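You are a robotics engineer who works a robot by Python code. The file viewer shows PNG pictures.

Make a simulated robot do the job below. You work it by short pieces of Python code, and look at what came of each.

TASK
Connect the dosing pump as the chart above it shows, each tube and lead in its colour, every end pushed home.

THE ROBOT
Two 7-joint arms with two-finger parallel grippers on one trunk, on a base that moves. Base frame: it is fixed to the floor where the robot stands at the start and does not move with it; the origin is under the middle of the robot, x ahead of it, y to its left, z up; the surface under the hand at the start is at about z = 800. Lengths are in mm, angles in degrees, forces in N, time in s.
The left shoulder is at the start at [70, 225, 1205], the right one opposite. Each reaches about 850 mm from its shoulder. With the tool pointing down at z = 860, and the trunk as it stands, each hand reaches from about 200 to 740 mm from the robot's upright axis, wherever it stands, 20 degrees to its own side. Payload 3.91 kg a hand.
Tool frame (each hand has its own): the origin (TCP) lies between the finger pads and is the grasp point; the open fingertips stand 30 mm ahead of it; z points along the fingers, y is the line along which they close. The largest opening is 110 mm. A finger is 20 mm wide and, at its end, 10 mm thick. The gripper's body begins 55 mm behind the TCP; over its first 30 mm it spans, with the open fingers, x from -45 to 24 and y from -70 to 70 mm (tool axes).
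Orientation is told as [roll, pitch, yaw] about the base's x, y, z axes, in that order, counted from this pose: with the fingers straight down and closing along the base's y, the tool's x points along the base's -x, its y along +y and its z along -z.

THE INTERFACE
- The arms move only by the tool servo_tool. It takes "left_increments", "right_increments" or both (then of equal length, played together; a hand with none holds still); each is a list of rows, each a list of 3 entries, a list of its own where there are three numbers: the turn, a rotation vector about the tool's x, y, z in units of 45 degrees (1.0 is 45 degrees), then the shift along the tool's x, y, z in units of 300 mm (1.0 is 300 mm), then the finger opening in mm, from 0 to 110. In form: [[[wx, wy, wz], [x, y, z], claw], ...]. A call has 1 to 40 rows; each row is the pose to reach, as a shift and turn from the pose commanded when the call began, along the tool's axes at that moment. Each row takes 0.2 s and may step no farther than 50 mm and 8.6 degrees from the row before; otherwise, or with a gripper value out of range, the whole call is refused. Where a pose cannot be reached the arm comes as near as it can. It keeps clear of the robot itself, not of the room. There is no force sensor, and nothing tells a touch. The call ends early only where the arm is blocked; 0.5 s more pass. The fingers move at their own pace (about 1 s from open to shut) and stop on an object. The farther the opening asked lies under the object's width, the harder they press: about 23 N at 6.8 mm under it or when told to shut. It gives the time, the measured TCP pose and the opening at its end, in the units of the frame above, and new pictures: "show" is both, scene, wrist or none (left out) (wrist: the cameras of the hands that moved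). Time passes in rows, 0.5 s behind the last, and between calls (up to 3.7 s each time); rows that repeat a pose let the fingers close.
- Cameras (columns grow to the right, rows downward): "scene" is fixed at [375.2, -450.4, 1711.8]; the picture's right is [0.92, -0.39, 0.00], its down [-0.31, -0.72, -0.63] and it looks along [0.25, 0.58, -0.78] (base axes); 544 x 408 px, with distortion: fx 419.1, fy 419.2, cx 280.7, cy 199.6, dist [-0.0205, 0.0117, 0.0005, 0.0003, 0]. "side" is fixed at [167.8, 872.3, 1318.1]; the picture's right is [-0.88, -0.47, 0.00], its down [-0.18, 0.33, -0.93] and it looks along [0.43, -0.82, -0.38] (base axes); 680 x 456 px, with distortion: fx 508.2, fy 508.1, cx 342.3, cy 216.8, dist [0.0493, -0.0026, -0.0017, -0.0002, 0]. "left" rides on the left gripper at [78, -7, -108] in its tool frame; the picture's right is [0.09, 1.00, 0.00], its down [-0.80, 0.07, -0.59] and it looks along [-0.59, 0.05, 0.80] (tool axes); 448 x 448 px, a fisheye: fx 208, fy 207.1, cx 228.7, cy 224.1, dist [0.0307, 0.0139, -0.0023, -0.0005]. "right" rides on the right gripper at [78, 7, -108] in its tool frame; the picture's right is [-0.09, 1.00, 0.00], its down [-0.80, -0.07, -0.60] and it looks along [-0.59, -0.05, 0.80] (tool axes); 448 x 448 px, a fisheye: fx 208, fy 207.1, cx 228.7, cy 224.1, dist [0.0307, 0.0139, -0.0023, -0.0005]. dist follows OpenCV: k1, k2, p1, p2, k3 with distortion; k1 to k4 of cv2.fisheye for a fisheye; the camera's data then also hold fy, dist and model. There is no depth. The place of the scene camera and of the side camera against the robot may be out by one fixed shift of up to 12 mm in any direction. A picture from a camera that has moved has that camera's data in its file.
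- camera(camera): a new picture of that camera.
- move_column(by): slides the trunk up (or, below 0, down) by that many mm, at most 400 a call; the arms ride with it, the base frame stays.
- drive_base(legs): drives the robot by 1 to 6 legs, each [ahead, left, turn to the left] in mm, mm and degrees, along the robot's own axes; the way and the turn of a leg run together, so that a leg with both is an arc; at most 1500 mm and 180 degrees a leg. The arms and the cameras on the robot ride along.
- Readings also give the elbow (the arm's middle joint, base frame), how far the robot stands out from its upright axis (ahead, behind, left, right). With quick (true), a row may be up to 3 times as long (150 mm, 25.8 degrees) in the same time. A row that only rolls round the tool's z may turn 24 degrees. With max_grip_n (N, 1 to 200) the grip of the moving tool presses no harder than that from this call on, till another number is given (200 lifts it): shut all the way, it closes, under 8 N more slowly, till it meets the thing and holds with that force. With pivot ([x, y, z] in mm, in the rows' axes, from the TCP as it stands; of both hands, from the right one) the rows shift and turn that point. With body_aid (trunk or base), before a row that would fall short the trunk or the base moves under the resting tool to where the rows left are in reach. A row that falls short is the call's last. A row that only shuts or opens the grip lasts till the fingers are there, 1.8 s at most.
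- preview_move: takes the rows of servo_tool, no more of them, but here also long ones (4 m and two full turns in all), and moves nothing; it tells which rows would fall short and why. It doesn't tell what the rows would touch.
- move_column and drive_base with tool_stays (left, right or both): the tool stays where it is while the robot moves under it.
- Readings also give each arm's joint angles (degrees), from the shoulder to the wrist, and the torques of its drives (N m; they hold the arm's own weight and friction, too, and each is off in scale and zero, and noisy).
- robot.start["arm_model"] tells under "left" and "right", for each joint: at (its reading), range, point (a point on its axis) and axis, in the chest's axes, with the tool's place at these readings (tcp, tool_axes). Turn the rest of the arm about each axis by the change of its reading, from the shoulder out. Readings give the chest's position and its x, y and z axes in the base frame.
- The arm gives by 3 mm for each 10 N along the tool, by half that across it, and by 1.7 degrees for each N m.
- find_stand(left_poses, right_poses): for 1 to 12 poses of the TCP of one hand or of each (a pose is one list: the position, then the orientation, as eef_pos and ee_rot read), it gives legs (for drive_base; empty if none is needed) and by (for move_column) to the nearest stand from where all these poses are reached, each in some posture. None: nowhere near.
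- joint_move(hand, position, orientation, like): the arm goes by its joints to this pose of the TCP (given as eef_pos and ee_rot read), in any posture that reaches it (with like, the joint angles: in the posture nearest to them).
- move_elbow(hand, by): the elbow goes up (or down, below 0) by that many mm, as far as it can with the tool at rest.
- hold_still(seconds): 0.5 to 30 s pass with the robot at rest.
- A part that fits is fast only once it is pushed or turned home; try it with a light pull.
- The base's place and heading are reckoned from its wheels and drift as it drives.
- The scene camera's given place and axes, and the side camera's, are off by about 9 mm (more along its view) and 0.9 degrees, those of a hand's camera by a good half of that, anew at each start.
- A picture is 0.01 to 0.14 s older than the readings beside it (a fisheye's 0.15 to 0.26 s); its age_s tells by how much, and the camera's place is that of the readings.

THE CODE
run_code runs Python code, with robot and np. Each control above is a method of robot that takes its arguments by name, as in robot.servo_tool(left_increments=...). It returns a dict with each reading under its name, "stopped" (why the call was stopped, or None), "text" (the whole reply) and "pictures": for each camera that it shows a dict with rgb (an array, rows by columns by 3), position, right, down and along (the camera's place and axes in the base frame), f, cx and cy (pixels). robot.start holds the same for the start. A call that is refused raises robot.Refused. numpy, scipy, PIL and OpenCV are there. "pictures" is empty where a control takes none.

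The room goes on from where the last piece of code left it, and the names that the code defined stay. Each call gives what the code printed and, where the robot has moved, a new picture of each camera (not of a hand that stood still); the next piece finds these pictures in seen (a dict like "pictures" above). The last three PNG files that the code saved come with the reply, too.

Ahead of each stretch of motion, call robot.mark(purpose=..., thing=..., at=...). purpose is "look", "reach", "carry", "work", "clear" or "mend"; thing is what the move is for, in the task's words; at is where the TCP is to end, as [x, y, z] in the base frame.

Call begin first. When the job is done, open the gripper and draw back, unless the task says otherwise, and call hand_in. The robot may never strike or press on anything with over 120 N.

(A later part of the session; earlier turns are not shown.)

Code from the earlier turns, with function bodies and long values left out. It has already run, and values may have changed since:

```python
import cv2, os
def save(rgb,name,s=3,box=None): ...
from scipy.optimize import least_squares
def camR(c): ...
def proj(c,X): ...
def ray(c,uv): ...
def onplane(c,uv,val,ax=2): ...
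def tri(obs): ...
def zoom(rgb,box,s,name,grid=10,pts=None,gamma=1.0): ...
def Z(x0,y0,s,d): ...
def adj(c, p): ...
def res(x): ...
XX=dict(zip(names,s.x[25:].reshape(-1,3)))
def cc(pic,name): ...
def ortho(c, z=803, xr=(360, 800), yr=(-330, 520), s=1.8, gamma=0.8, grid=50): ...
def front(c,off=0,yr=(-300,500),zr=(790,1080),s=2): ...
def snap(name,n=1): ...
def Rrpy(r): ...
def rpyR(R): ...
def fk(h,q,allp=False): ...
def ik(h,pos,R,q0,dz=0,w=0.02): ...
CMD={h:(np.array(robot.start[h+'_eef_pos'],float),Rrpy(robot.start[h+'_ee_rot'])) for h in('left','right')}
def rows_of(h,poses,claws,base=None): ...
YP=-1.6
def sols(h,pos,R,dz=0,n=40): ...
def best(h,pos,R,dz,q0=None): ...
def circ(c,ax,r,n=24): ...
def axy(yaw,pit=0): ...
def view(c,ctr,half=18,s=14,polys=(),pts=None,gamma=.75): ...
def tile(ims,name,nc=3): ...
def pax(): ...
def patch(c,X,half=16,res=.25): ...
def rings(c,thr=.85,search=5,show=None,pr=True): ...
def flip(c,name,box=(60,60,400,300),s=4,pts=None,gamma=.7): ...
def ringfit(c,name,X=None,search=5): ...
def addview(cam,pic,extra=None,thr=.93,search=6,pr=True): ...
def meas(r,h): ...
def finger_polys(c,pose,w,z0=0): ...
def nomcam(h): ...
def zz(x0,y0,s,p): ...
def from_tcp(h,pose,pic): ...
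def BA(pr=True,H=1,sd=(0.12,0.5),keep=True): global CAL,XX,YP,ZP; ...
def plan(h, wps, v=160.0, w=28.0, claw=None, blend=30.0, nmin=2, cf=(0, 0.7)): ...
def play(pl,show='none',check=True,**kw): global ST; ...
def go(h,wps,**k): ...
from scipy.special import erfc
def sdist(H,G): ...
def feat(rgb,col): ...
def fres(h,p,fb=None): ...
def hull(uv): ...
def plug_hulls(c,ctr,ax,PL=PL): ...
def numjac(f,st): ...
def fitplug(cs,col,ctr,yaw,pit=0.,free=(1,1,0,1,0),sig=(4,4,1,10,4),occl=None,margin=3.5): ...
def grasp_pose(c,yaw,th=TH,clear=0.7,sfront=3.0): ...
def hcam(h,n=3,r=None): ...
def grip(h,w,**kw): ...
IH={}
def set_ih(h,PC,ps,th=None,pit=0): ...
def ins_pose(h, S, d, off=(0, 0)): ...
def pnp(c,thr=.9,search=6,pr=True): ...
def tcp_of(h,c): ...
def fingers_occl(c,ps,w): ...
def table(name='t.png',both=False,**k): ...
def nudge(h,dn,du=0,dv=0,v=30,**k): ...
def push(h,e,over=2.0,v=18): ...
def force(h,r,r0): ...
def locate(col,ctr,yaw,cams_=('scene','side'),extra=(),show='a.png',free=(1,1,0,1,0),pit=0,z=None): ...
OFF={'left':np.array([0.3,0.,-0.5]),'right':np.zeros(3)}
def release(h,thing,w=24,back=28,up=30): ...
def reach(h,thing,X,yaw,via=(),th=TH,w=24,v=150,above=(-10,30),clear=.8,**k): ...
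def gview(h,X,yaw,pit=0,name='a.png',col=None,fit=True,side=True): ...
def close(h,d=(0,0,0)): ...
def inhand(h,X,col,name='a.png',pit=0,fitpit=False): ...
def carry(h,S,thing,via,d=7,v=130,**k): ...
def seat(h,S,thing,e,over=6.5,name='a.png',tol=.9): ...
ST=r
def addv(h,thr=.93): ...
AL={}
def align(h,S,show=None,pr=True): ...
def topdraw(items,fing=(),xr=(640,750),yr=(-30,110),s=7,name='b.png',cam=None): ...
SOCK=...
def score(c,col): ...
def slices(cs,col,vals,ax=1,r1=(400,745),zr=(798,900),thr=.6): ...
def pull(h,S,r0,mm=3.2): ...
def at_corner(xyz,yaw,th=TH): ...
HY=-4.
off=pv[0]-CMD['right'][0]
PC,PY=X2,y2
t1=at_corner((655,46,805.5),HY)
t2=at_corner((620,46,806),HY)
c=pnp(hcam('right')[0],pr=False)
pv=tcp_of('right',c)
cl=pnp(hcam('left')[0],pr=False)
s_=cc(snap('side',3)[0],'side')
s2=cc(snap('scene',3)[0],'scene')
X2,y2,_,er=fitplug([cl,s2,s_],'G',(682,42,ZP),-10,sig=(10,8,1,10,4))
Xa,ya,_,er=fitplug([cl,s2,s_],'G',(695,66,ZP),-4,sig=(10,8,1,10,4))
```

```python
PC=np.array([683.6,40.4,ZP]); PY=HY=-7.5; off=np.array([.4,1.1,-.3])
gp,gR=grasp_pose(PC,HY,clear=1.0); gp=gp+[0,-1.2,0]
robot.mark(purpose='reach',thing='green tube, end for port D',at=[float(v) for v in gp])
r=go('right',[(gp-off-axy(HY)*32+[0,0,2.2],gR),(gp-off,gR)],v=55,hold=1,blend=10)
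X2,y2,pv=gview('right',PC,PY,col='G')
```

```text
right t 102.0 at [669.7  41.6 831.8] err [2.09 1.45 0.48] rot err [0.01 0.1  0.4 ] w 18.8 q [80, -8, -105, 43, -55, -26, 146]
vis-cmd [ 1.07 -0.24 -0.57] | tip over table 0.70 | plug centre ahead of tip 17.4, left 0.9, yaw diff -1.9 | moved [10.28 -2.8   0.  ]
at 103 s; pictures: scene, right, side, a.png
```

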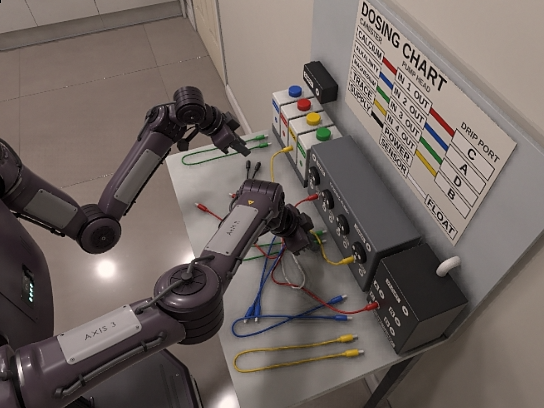

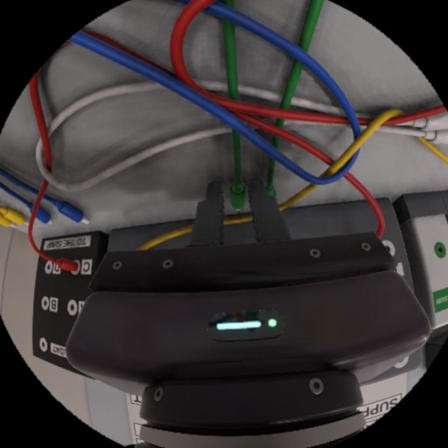

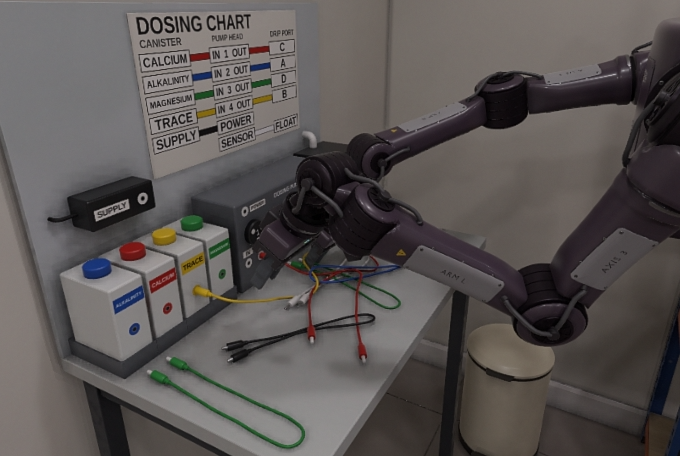

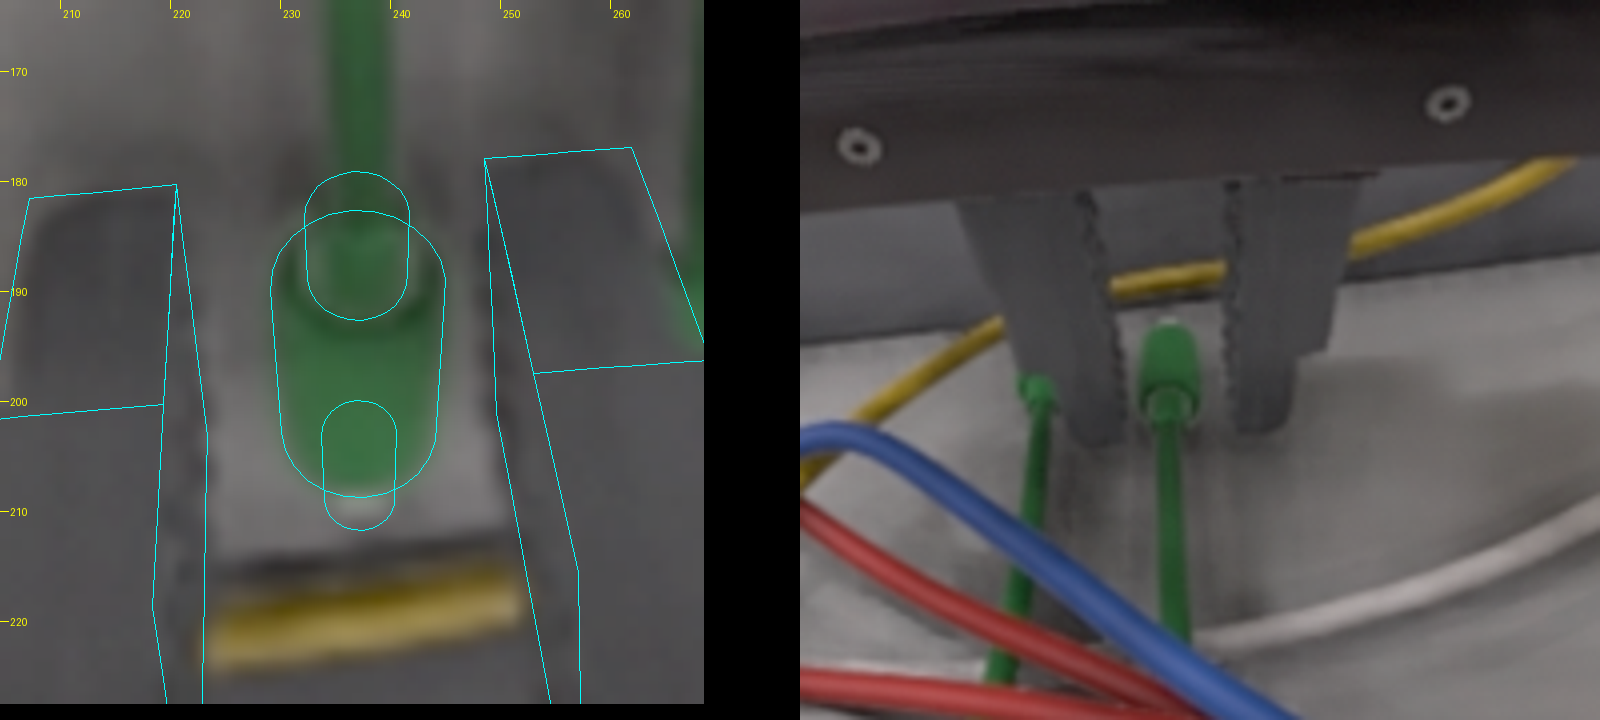

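```python
a=axy(HY); r=go('right',[(CMD['right'][0]+a*10.5+[0,.5,0],None)],v=30,hold=1)
c=pnp(hcam('right')[0],pr=False); pv=tcp_of('right',c); s_=cc(snap('side',3)[0],'side'); cl=pnp(hcam('left')[0],pr=False); s2=cc(snap('scene',3)[0],'scene')
X2,y2,pv=gview('right',X2+a*1.5,y2,col='G')
tile([view(q,X2,half=22,s=12,polys=plug_hulls(q,X2,axy(y2))) for q in (cl,s2,s_)],'b.png',3)
```

```text
right t 108.3 at [678.8  40.6 831.1] err [ 0.78  1.32 -0.22] rot err [-0.14  0.22  0.19] w 18.3 q [79, -10, -105, 38, -54, -24, 143]
vis-cmd [ 1.63 -0.45 -1.29] | tip over table -0.02 | plug centre ahead of tip 8.5, left 0.7, yaw diff -1.8 | moved [0.59 0.05 0.  ]
at 113 s; pictures: scene, right, side, a.png, b.png
```

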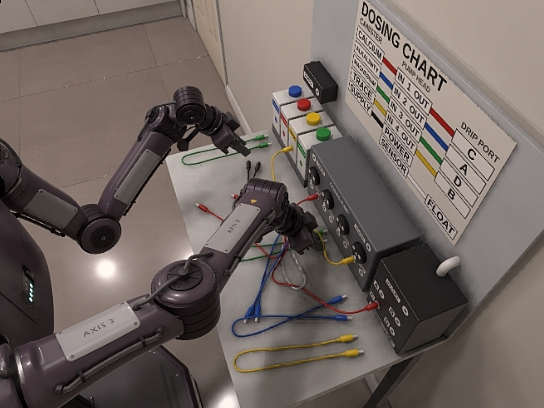

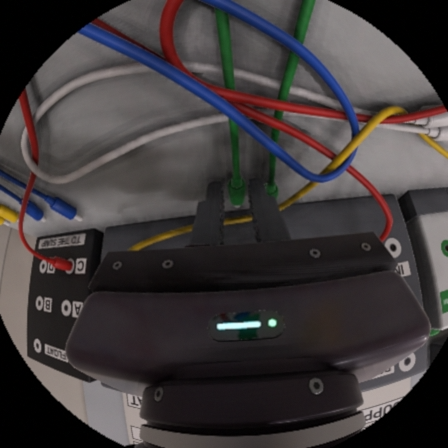

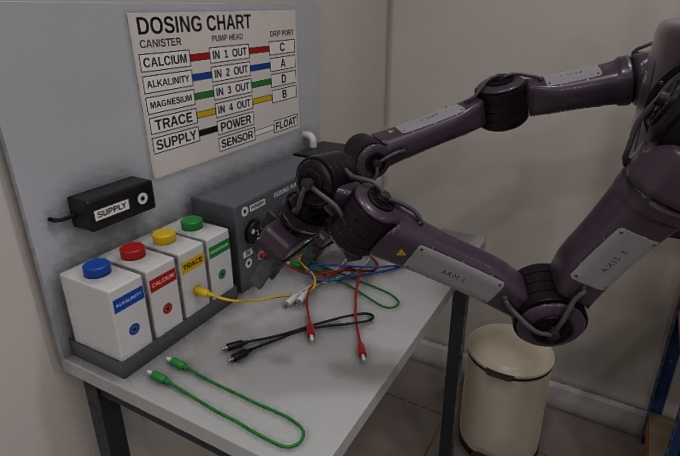

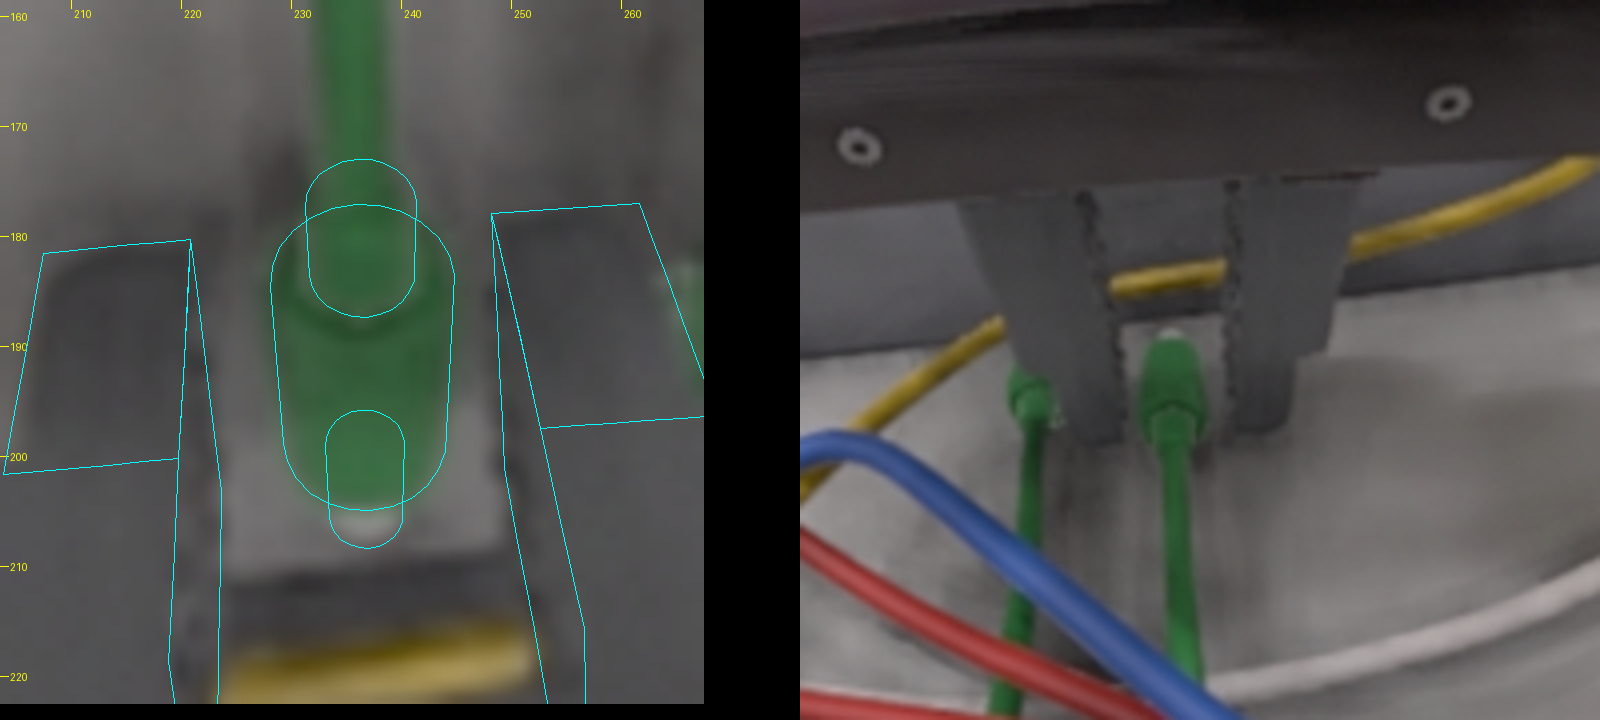

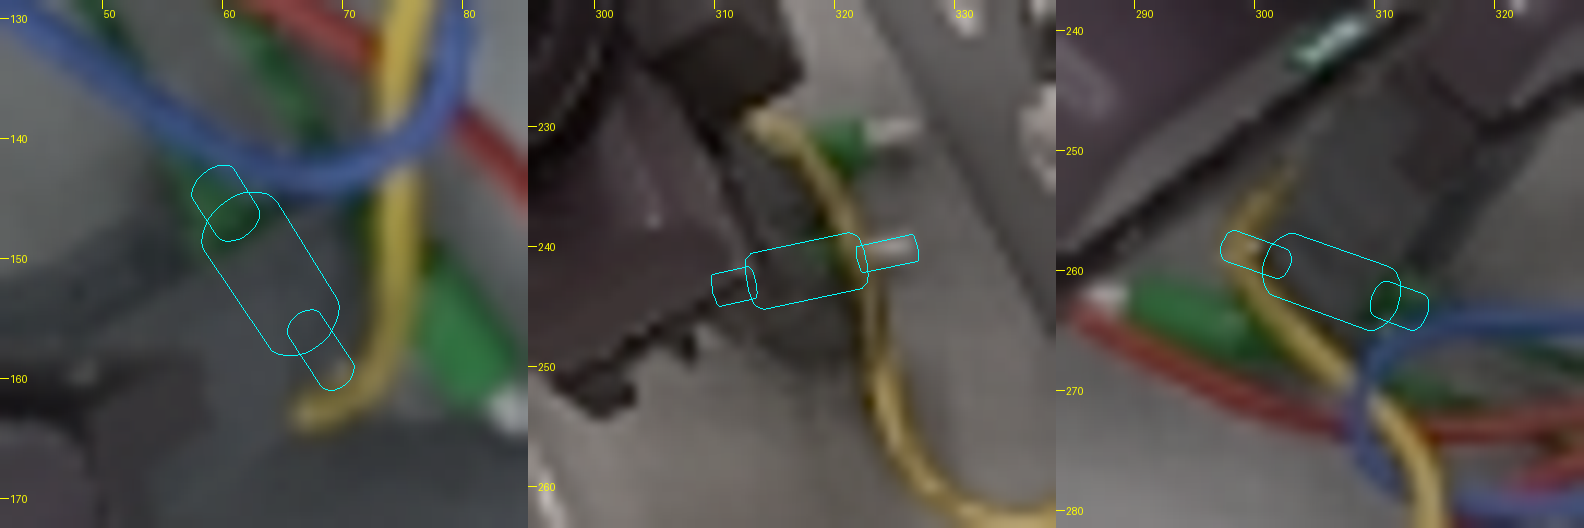

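```python
r=close('right',(0,.5,.4))
inhand('right',X2,'G',name='c.png')
if 11<r['right_width']<12.3:
    r=carry('right','D','green tube to port D',[at_corner((640,22,807),-5),at_corner((630,-25,818),-3),at_corner((638,-90,868),YP)],v=115)
    e=align('right','D','a.png'); flip(hcam('left')[0],'b.png',(0,0,260,240),5)
```

```text
right t 119.2 at [678.4  40.2 831.6] err [ 0.38  0.42 -0.12] rot err [-0.14  0.22 -0.01] w 11.6 q [79, -10, -105, 37, -55, -24, 143]
fit dz -0.24 pitch 0.0 err 0.40 vis-cmd [ 0.73 -0.   -0.79]
in hand [-0.74  0.   31.05] 32.613517830022516
right t 125.9 at [ 677.5 -243.   874. ] err [-1.36 -0.81  0.63] rot err [ 0.    0.01 -0.07] w 11.6 q [89, 39, -109, 76, -45, -17, 127]
tip: before panel 8.81 left -1.39 up -0.17 | yaw err -0.11 pitch -0.08 | vis-cmd [-1.41 -1.81 -1.01]
at 126 s; pictures: scene, right, side, c.png, a.png, b.png
```

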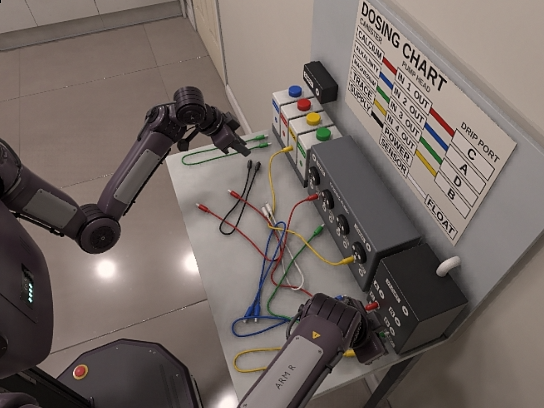

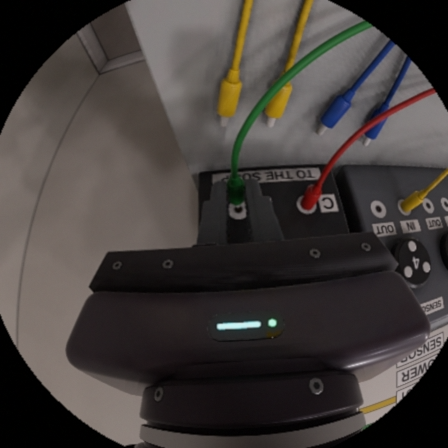

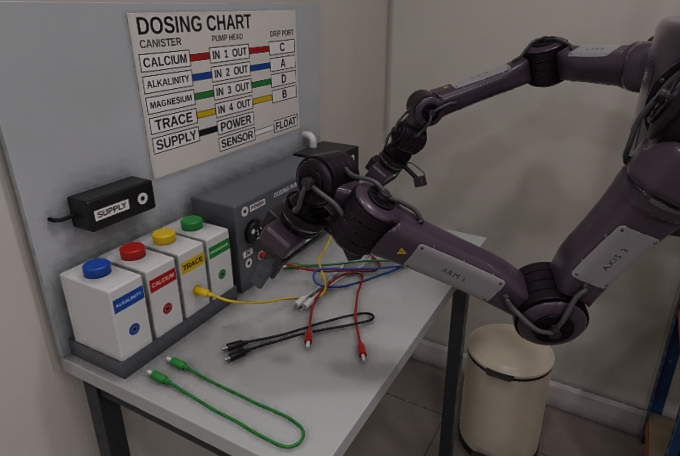

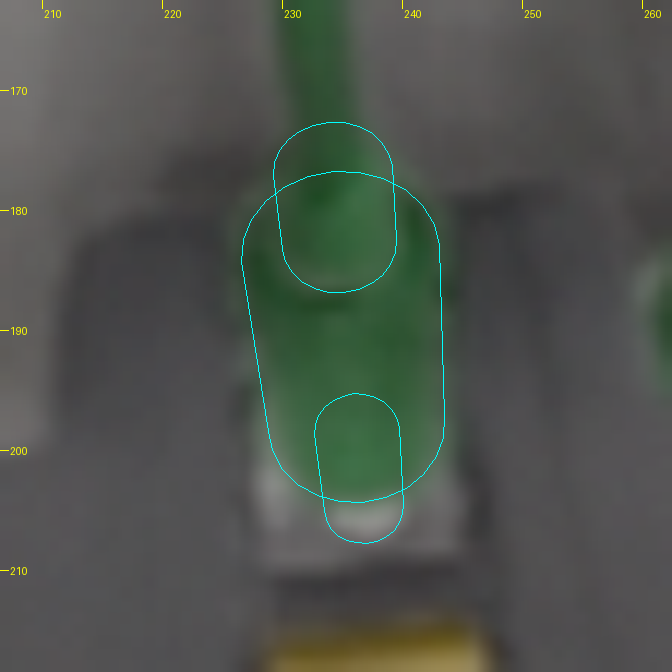

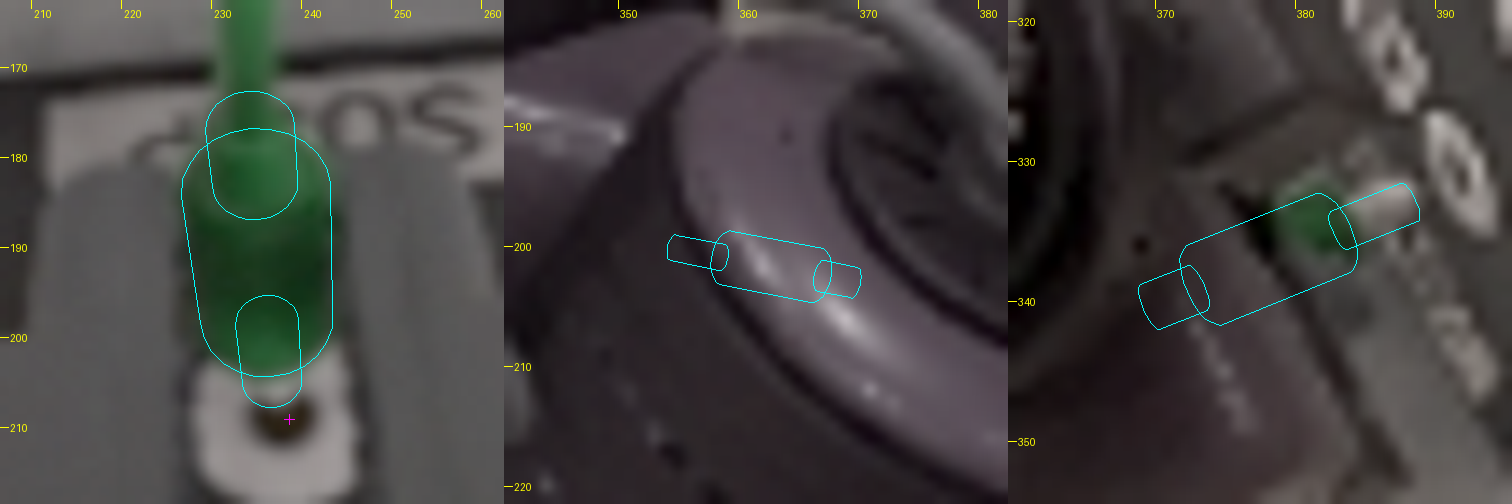

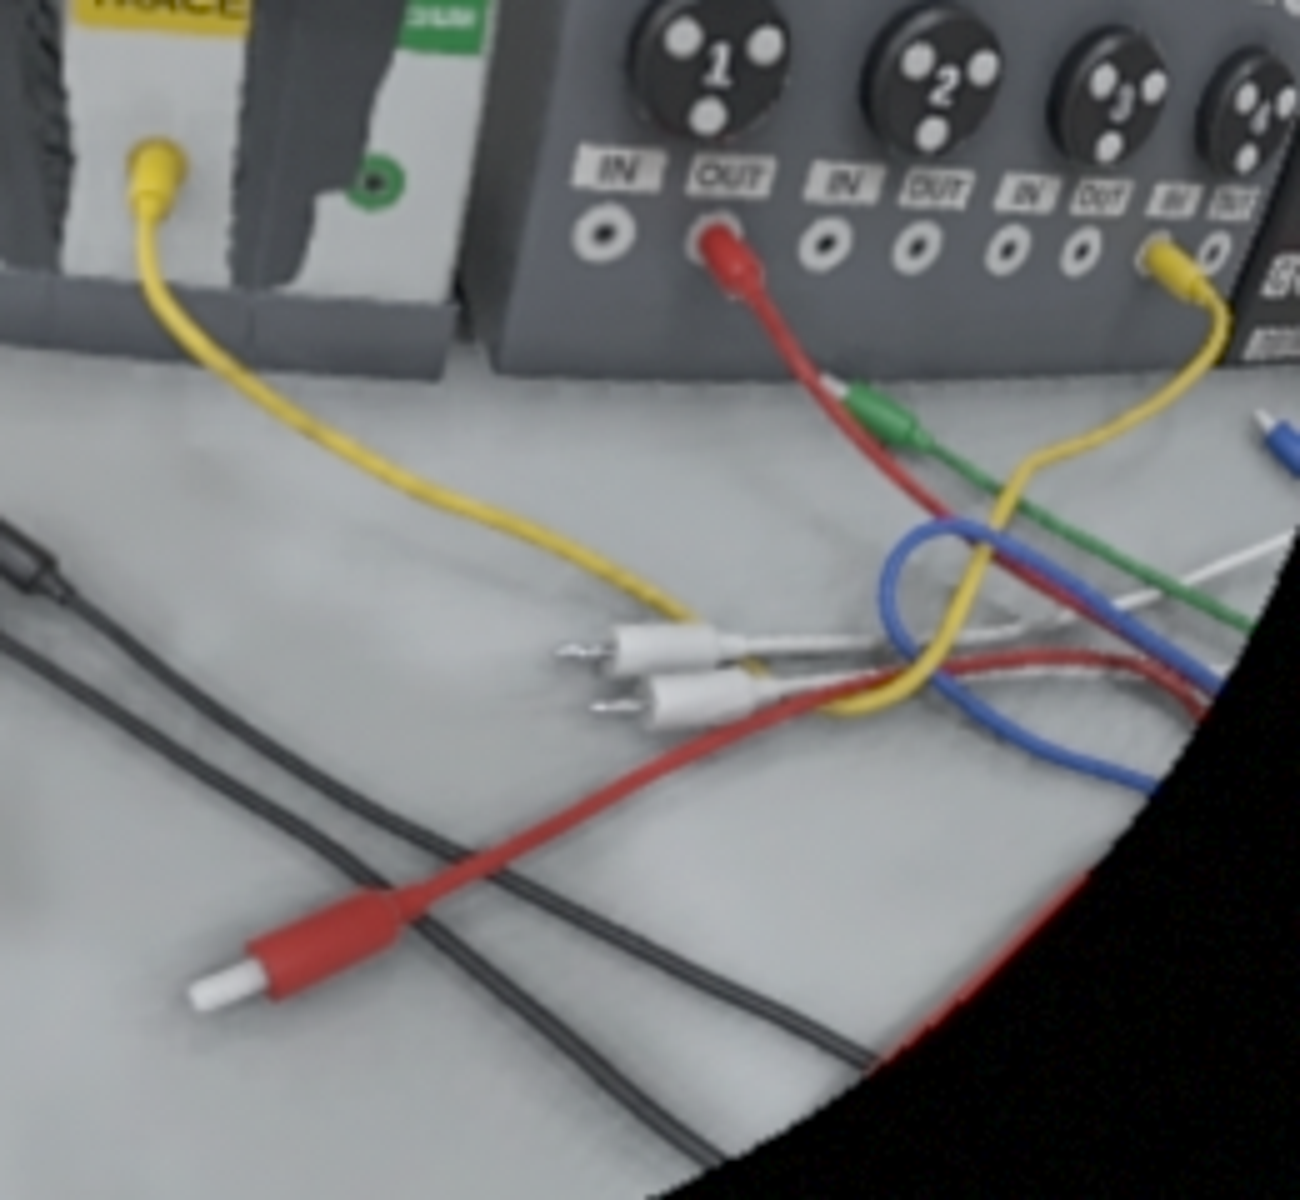

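```python
def holefit(h,S,name=None):
    c,pv=AL['c'],AL['pv']; n,u,v=pax(); g=np.arange(-13,13.01,.4); U,V=np.meshgrid(g,g); U=U.ravel(); V=V.ravel()
    uv=proj(c,XX[S]+U[:,None]*u+V[:,None]*v); m=np.ones(len(U),bool)
    for Ho in fingers_occl(c,pv,ST[h+'_width']-1.5)+plug_hulls(c,AL['ctr'],AL['a']): m&=sdist(Ho,uv)>1.3
    im=c['rgb'].astype(np.float32); a=im.mean(2) if S!='TRA' else im[...,2]
    f=cv2.remap(np.ascontiguousarray(a),uv[:,0].astype(np.float32)[None],uv[:,1].astype(np.float32)[None],cv2.INTER_CUBIC)[0][m]; U=U[m]; V=V[m]
    def res(z):
        rr=np.hypot(U-z[0],V-z[1]); A=np.c_[.5*erfc((rr-z[2])/1.1),.5*erfc((rr-9.9)/1.1),np.ones(len(rr))]
        return np.r_[(f-A@np.linalg.lstsq(A,f,rcond=None)[0])/8,(z[2]-3.5)/.1]
    s=least_squares(res,[0,0,3.5],loss='soft_l1'); print('hole offset left %.2f up %.2f r %.2f rms %.1f n %d'%(*s.x,8*np.sqrt(np.mean(s.fun**2)),m.sum())); return s.x[:2]
ho=holefit('right','D'); e[1:]-=ho; print(e)
e1,r0=seat('right','D','green tube in port D',e)
if e1[0]<-11.3: e2=pull('right','D',r0); SOCK=[n for n in SOCK if n!='D']
table('b.png',xr=(380,780))
```

```text
hole offset left -0.63 up -0.27 r 3.72 rms 6.7 n 1129
[ 8.81 -0.76  0.1 ]
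right t 127.8 at [ 700.  -243.4  874.1] err [-6.18 -1.09  0.83] rot err [-0.06  0.82 -0.02] w 11.6 q [90, 34, -111, 68, -45, -12, 126]
tip: before panel -13.06 left -0.66 up -0.70 | yaw err -0.04 pitch -0.87 | vis-cmd [-6.49 -1.7  -0.87]
push force [14.09 -0.24 -0.41]
right t 129.3 at [ 699.3 -243.1  873.2] err [ 1.4  -1.06 -0.07] rot err [ 0.08 -0.19 -0.11] w 11.6 q [90, 36, -111, 71, -44, -14, 126]
tip: before panel -13.09 left -0.68 up -0.73 | yaw err -0.15 pitch 0.13 | vis-cmd [ 1.36 -1.97 -1.63]
pulled by 8.3, give 2.8, force [-3.65 -0.12  0.83] moved out -0.03
at 129 s; pictures: scene, right, side, a.png, b.png
```

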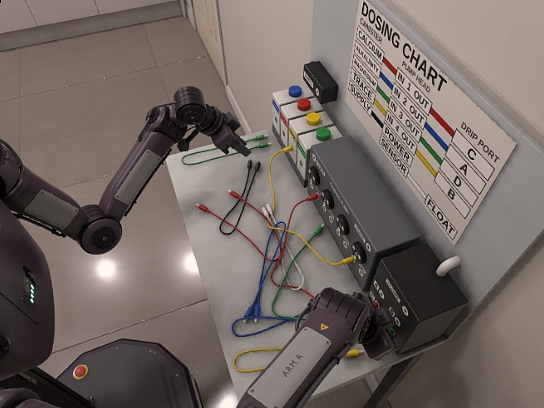

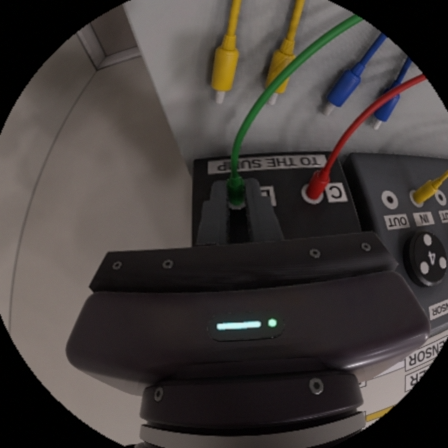

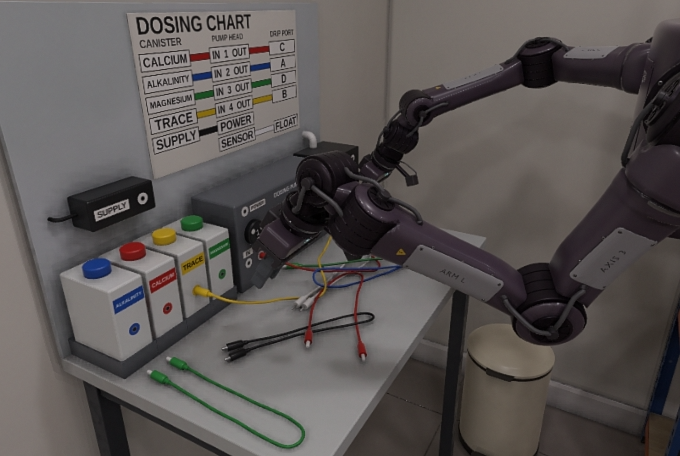

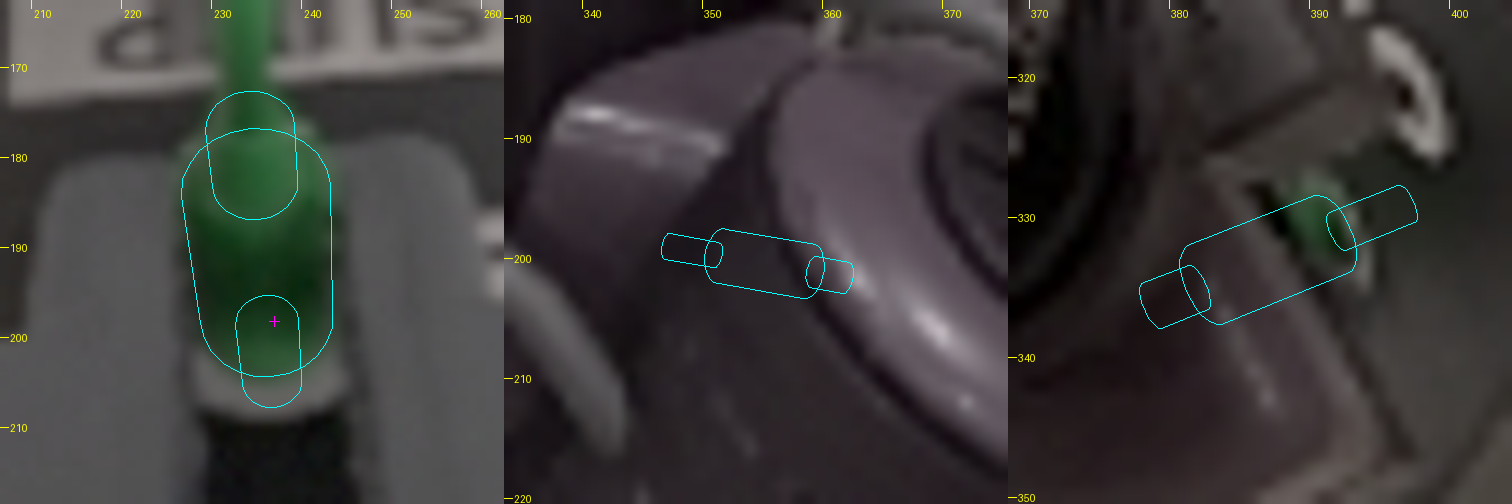

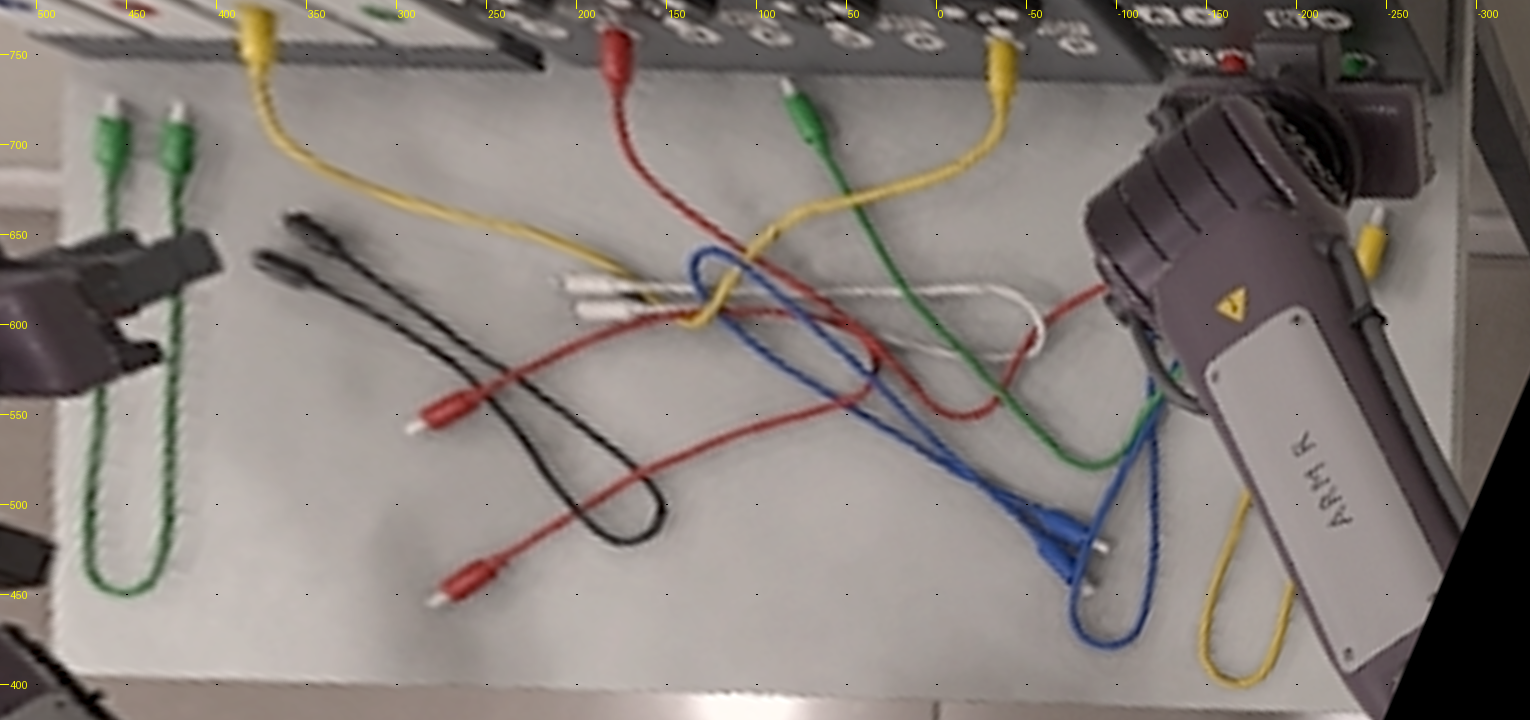

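```python
cl=pnp(hcam('left')[0],pr=False)
PC,PY,_=locate('G',(712,71),26,('scene',),[cl],show='c.png')
p=release('right','green tube in port D',back=30,up=45)
OFF['right']=np.array([.9,-.3,-.8])
HY=PY-4
gp,gR=grasp_pose(PC,HY,39)
r=reach('right','green tube, end for OUT 3',PC,HY,via=[(p,None),(gp+[-35,-45,75],None)],th=39,v=170,above=(-6,32),clear=.9)
X2,y2,pv=gview('right',PC,PY,col='G')
```

```text
plug [713.37  68.11 805.41] yaw 21.5 pitch 0.0 err 0.98
right t 131.0 at [ 698.7 -242.6  873.5] err [ 0.8  -0.56  0.23] rot err [ 0.08 -0.19 -0.21] w 23.5 q [90, 36, -111, 70, -44, -14, 126]
right t 135.7 at [695.8  64.4 829.9] err [ 0.17  1.28 -0.82] rot err [0.07 0.02 0.01] w 23.5 q [81, -3, -114, 48, -35, -15, 125]
vis-cmd [ 0.21  1.31 -0.62] | tip over table 1.08 | plug centre ahead of tip 25.8, left 9.6, yaw diff 71.2 | moved [14.86 16.56  0.  ]
at 136 s; pictures: scene, right, side, c.png, a.png
```

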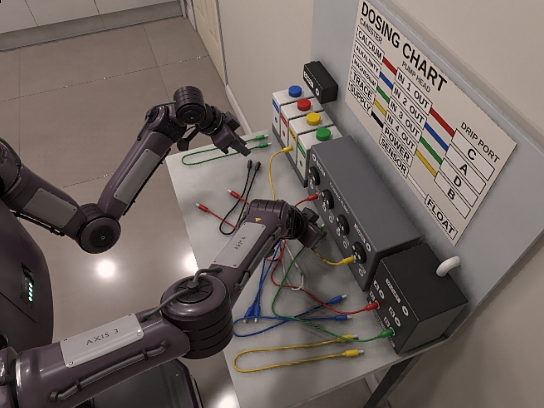

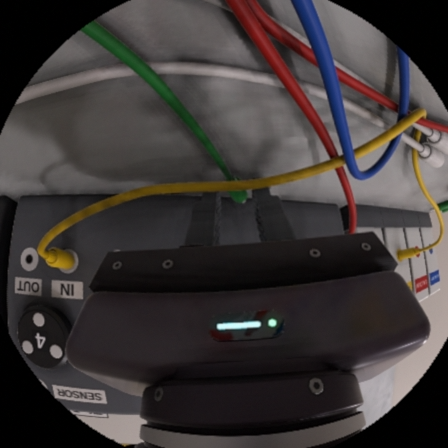

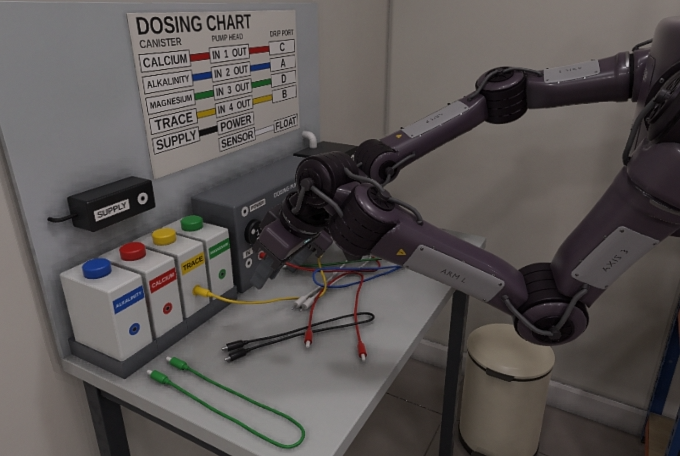

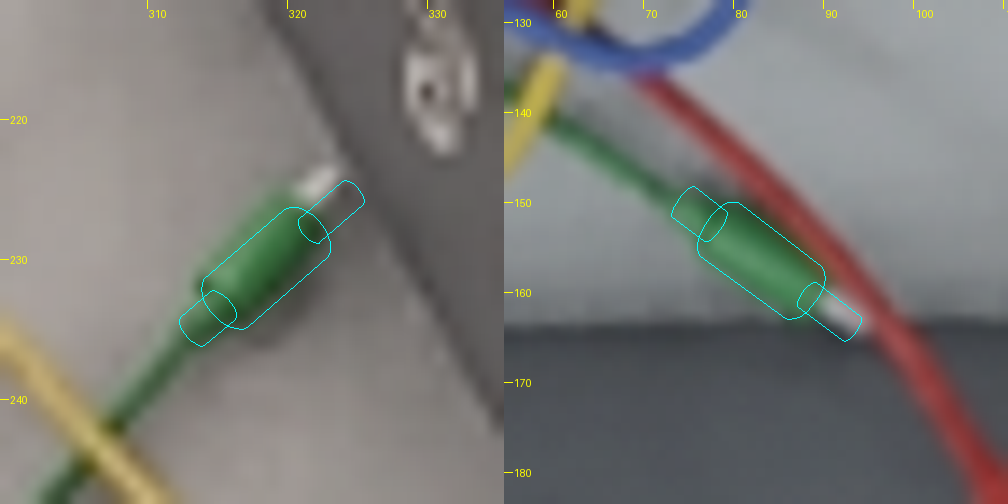

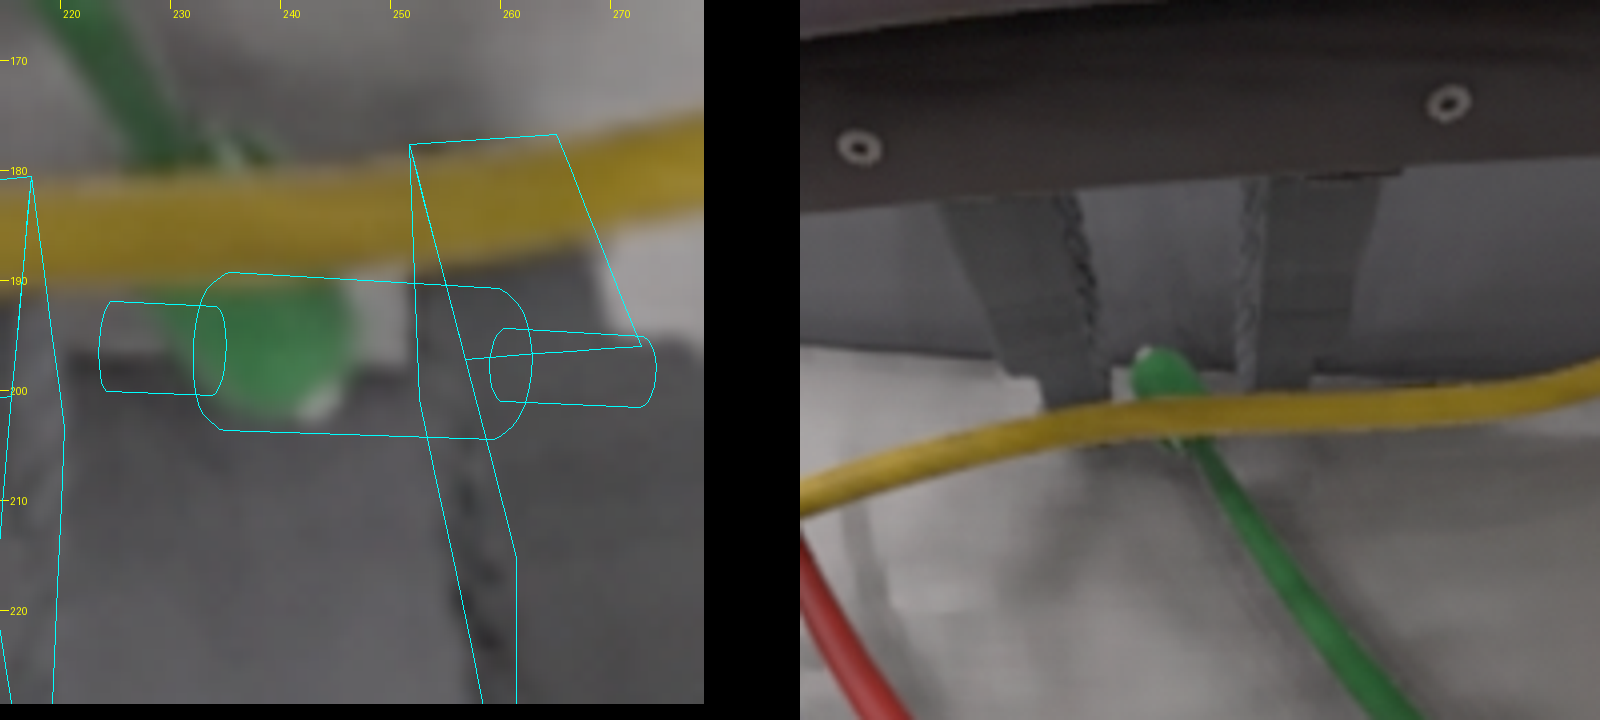

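```python
r=close('right',(0,.3,-.3))
c=pnp(hcam('right')[0]); pv=tcp_of('right',c)
Xg=np.array([713.8,69,ZP]); set_ih('right',Xg,pv)
tile([view(q,Xg,half=26,s=10,polys=plug_hulls(q,pv[0]+pv[1]@IH['right'][0],pv[1]@IH['right'][1])) for q in (c,cc(snap('scene',2)[0],'scene'),pnp(hcam('left')[0]))],'c.png',3)
def carry(h,S,thing,via,d=7,v=130,run=30,**k):
    tp,tR=ins_pose(h,S,d); tp=tp-OFF[h]; n,u,vv=pax()
    robot.mark(purpose='carry',thing=thing,at=[float(a) for a in ins_pose(h,S,-12)[0]])
    return go(h,list(via)+[(tp-n*run,tR),(tp,tR)],v=v,blend=25,hold=1,**k)
if 11<r['right_width']<12.3:
    p0=CMD['right'][0]
    r=carry('right','OUT3','green tube to OUT 3',[(p0+[-14,-10,55],None)],v=100,d=10,run=12)
    e=align('right','OUT3','a.png'); ho=holefit('right','OUT3')
```

```text
right t 136.8 at [695.6  63.9 829.9] err [-0.03  0.48 -0.52] rot err [-0.16  0.26 -0.02] w 11.8 q [81, -3, -114, 48, -35, -15, 125]
pnp ['OUT4'] res px [-0.0, 0.0]
in hand [-0.13  0.   31.23] 38.69051190522281
pnp ['ALK', 'IN1', 'IN2', 'OUT2'] res px [-0.0, 0.0, 0.0, -0.01, 0.01, 0.01, -0.01, -0.01]
right t 139.3 at [680.2 -20.8 882.6] err [-0.04 -1.6   0.84] rot err [-0.   -0.01  0.23] w 11.7 q [88, 9, -107, 65, -51, -28, 145]
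tip: before panel 9.99 left -1.22 up 0.35 | yaw err 0.18 pitch -0.12 | vis-cmd [ 0.91 -1.59 -0.36]
hole offset left -0.06 up -0.19 r 3.83 rms 2.9 n 1020
at 139 s; pictures: scene, right, side, c.png, a.png
```

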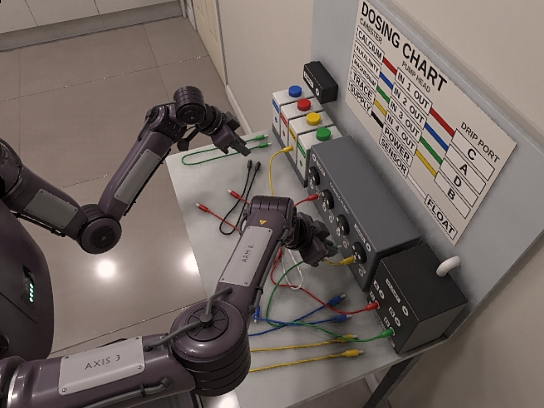

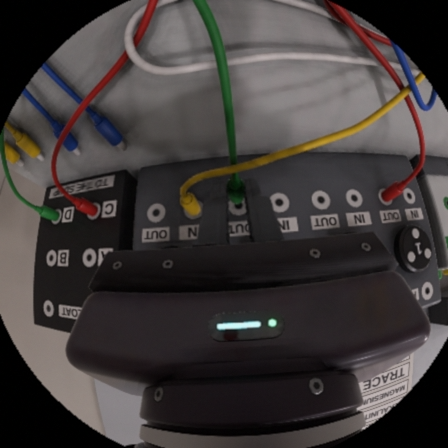

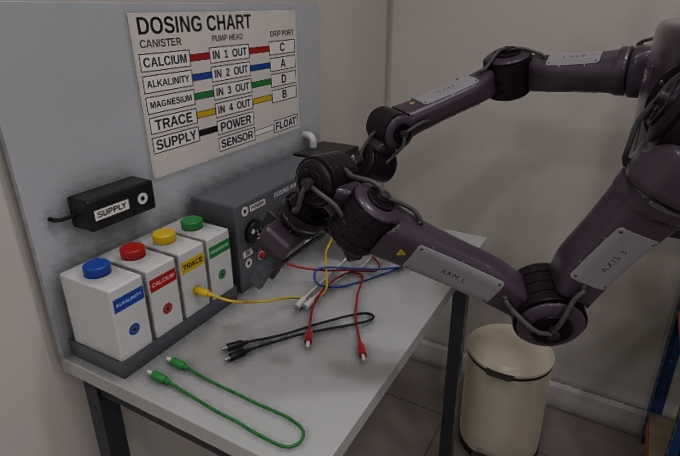

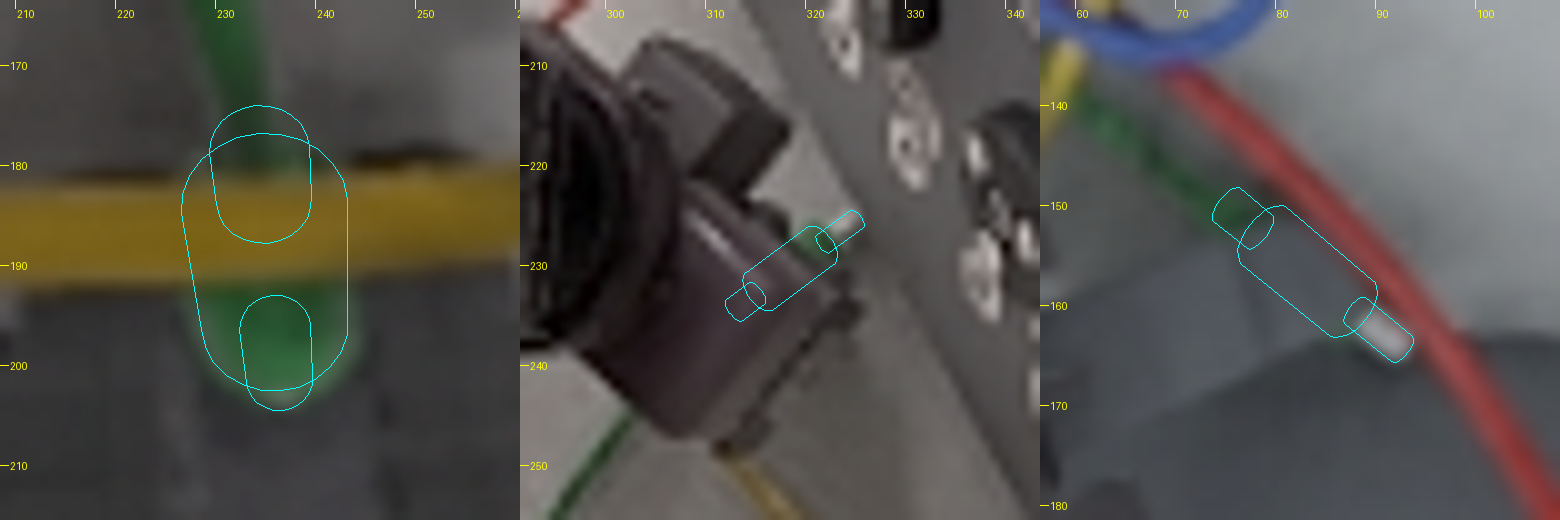

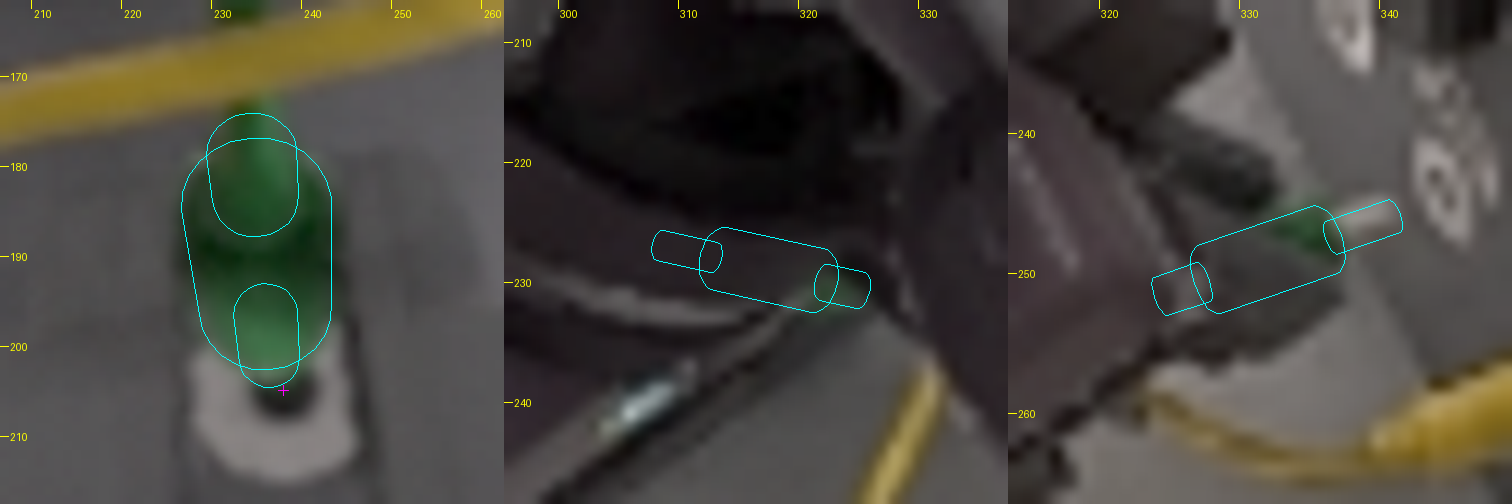

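```python
e[1:]-=ho
e1,r0=seat('right','OUT3','green tube in OUT 3',e,over=7.)
if e1[0]<-11.3: e2=pull('right','OUT3',r0); SOCK=[n for n in SOCK if n!='OUT3']
table('b.png',xr=(380,780))
```

```text
right t 141.3 at [704.5 -20.1 882.7] err [-4.75 -1.14  1.48] rot err [-0.22  0.7   0.35] w 11.8 q [86, 5, -107, 56, -50, -24, 140]
tip: before panel -12.69 left 0.34 up -0.17 | yaw err 0.37 pitch -0.61 | vis-cmd [-5.17 -1.04  0.03]
push force [14.68  3.02 -3.41]
right t 142.2 at [703.7 -19.1 881.1] err [ 3.74 -0.44 -0.12] rot err [-0.01 -0.21  0.23] w 11.8 q [88, 6, -109, 59, -50, -25, 142]
tip: before panel -12.72 left 0.36 up -0.16 | yaw err 0.24 pitch -0.06 | vis-cmd [ 3.91 -1.28 -0.38]
pulled by 9.3, give 3.0, force [-4.57  1.26 -0.74] moved out -0.03
at 142 s; pictures: scene, right, side, a.png, b.png
```

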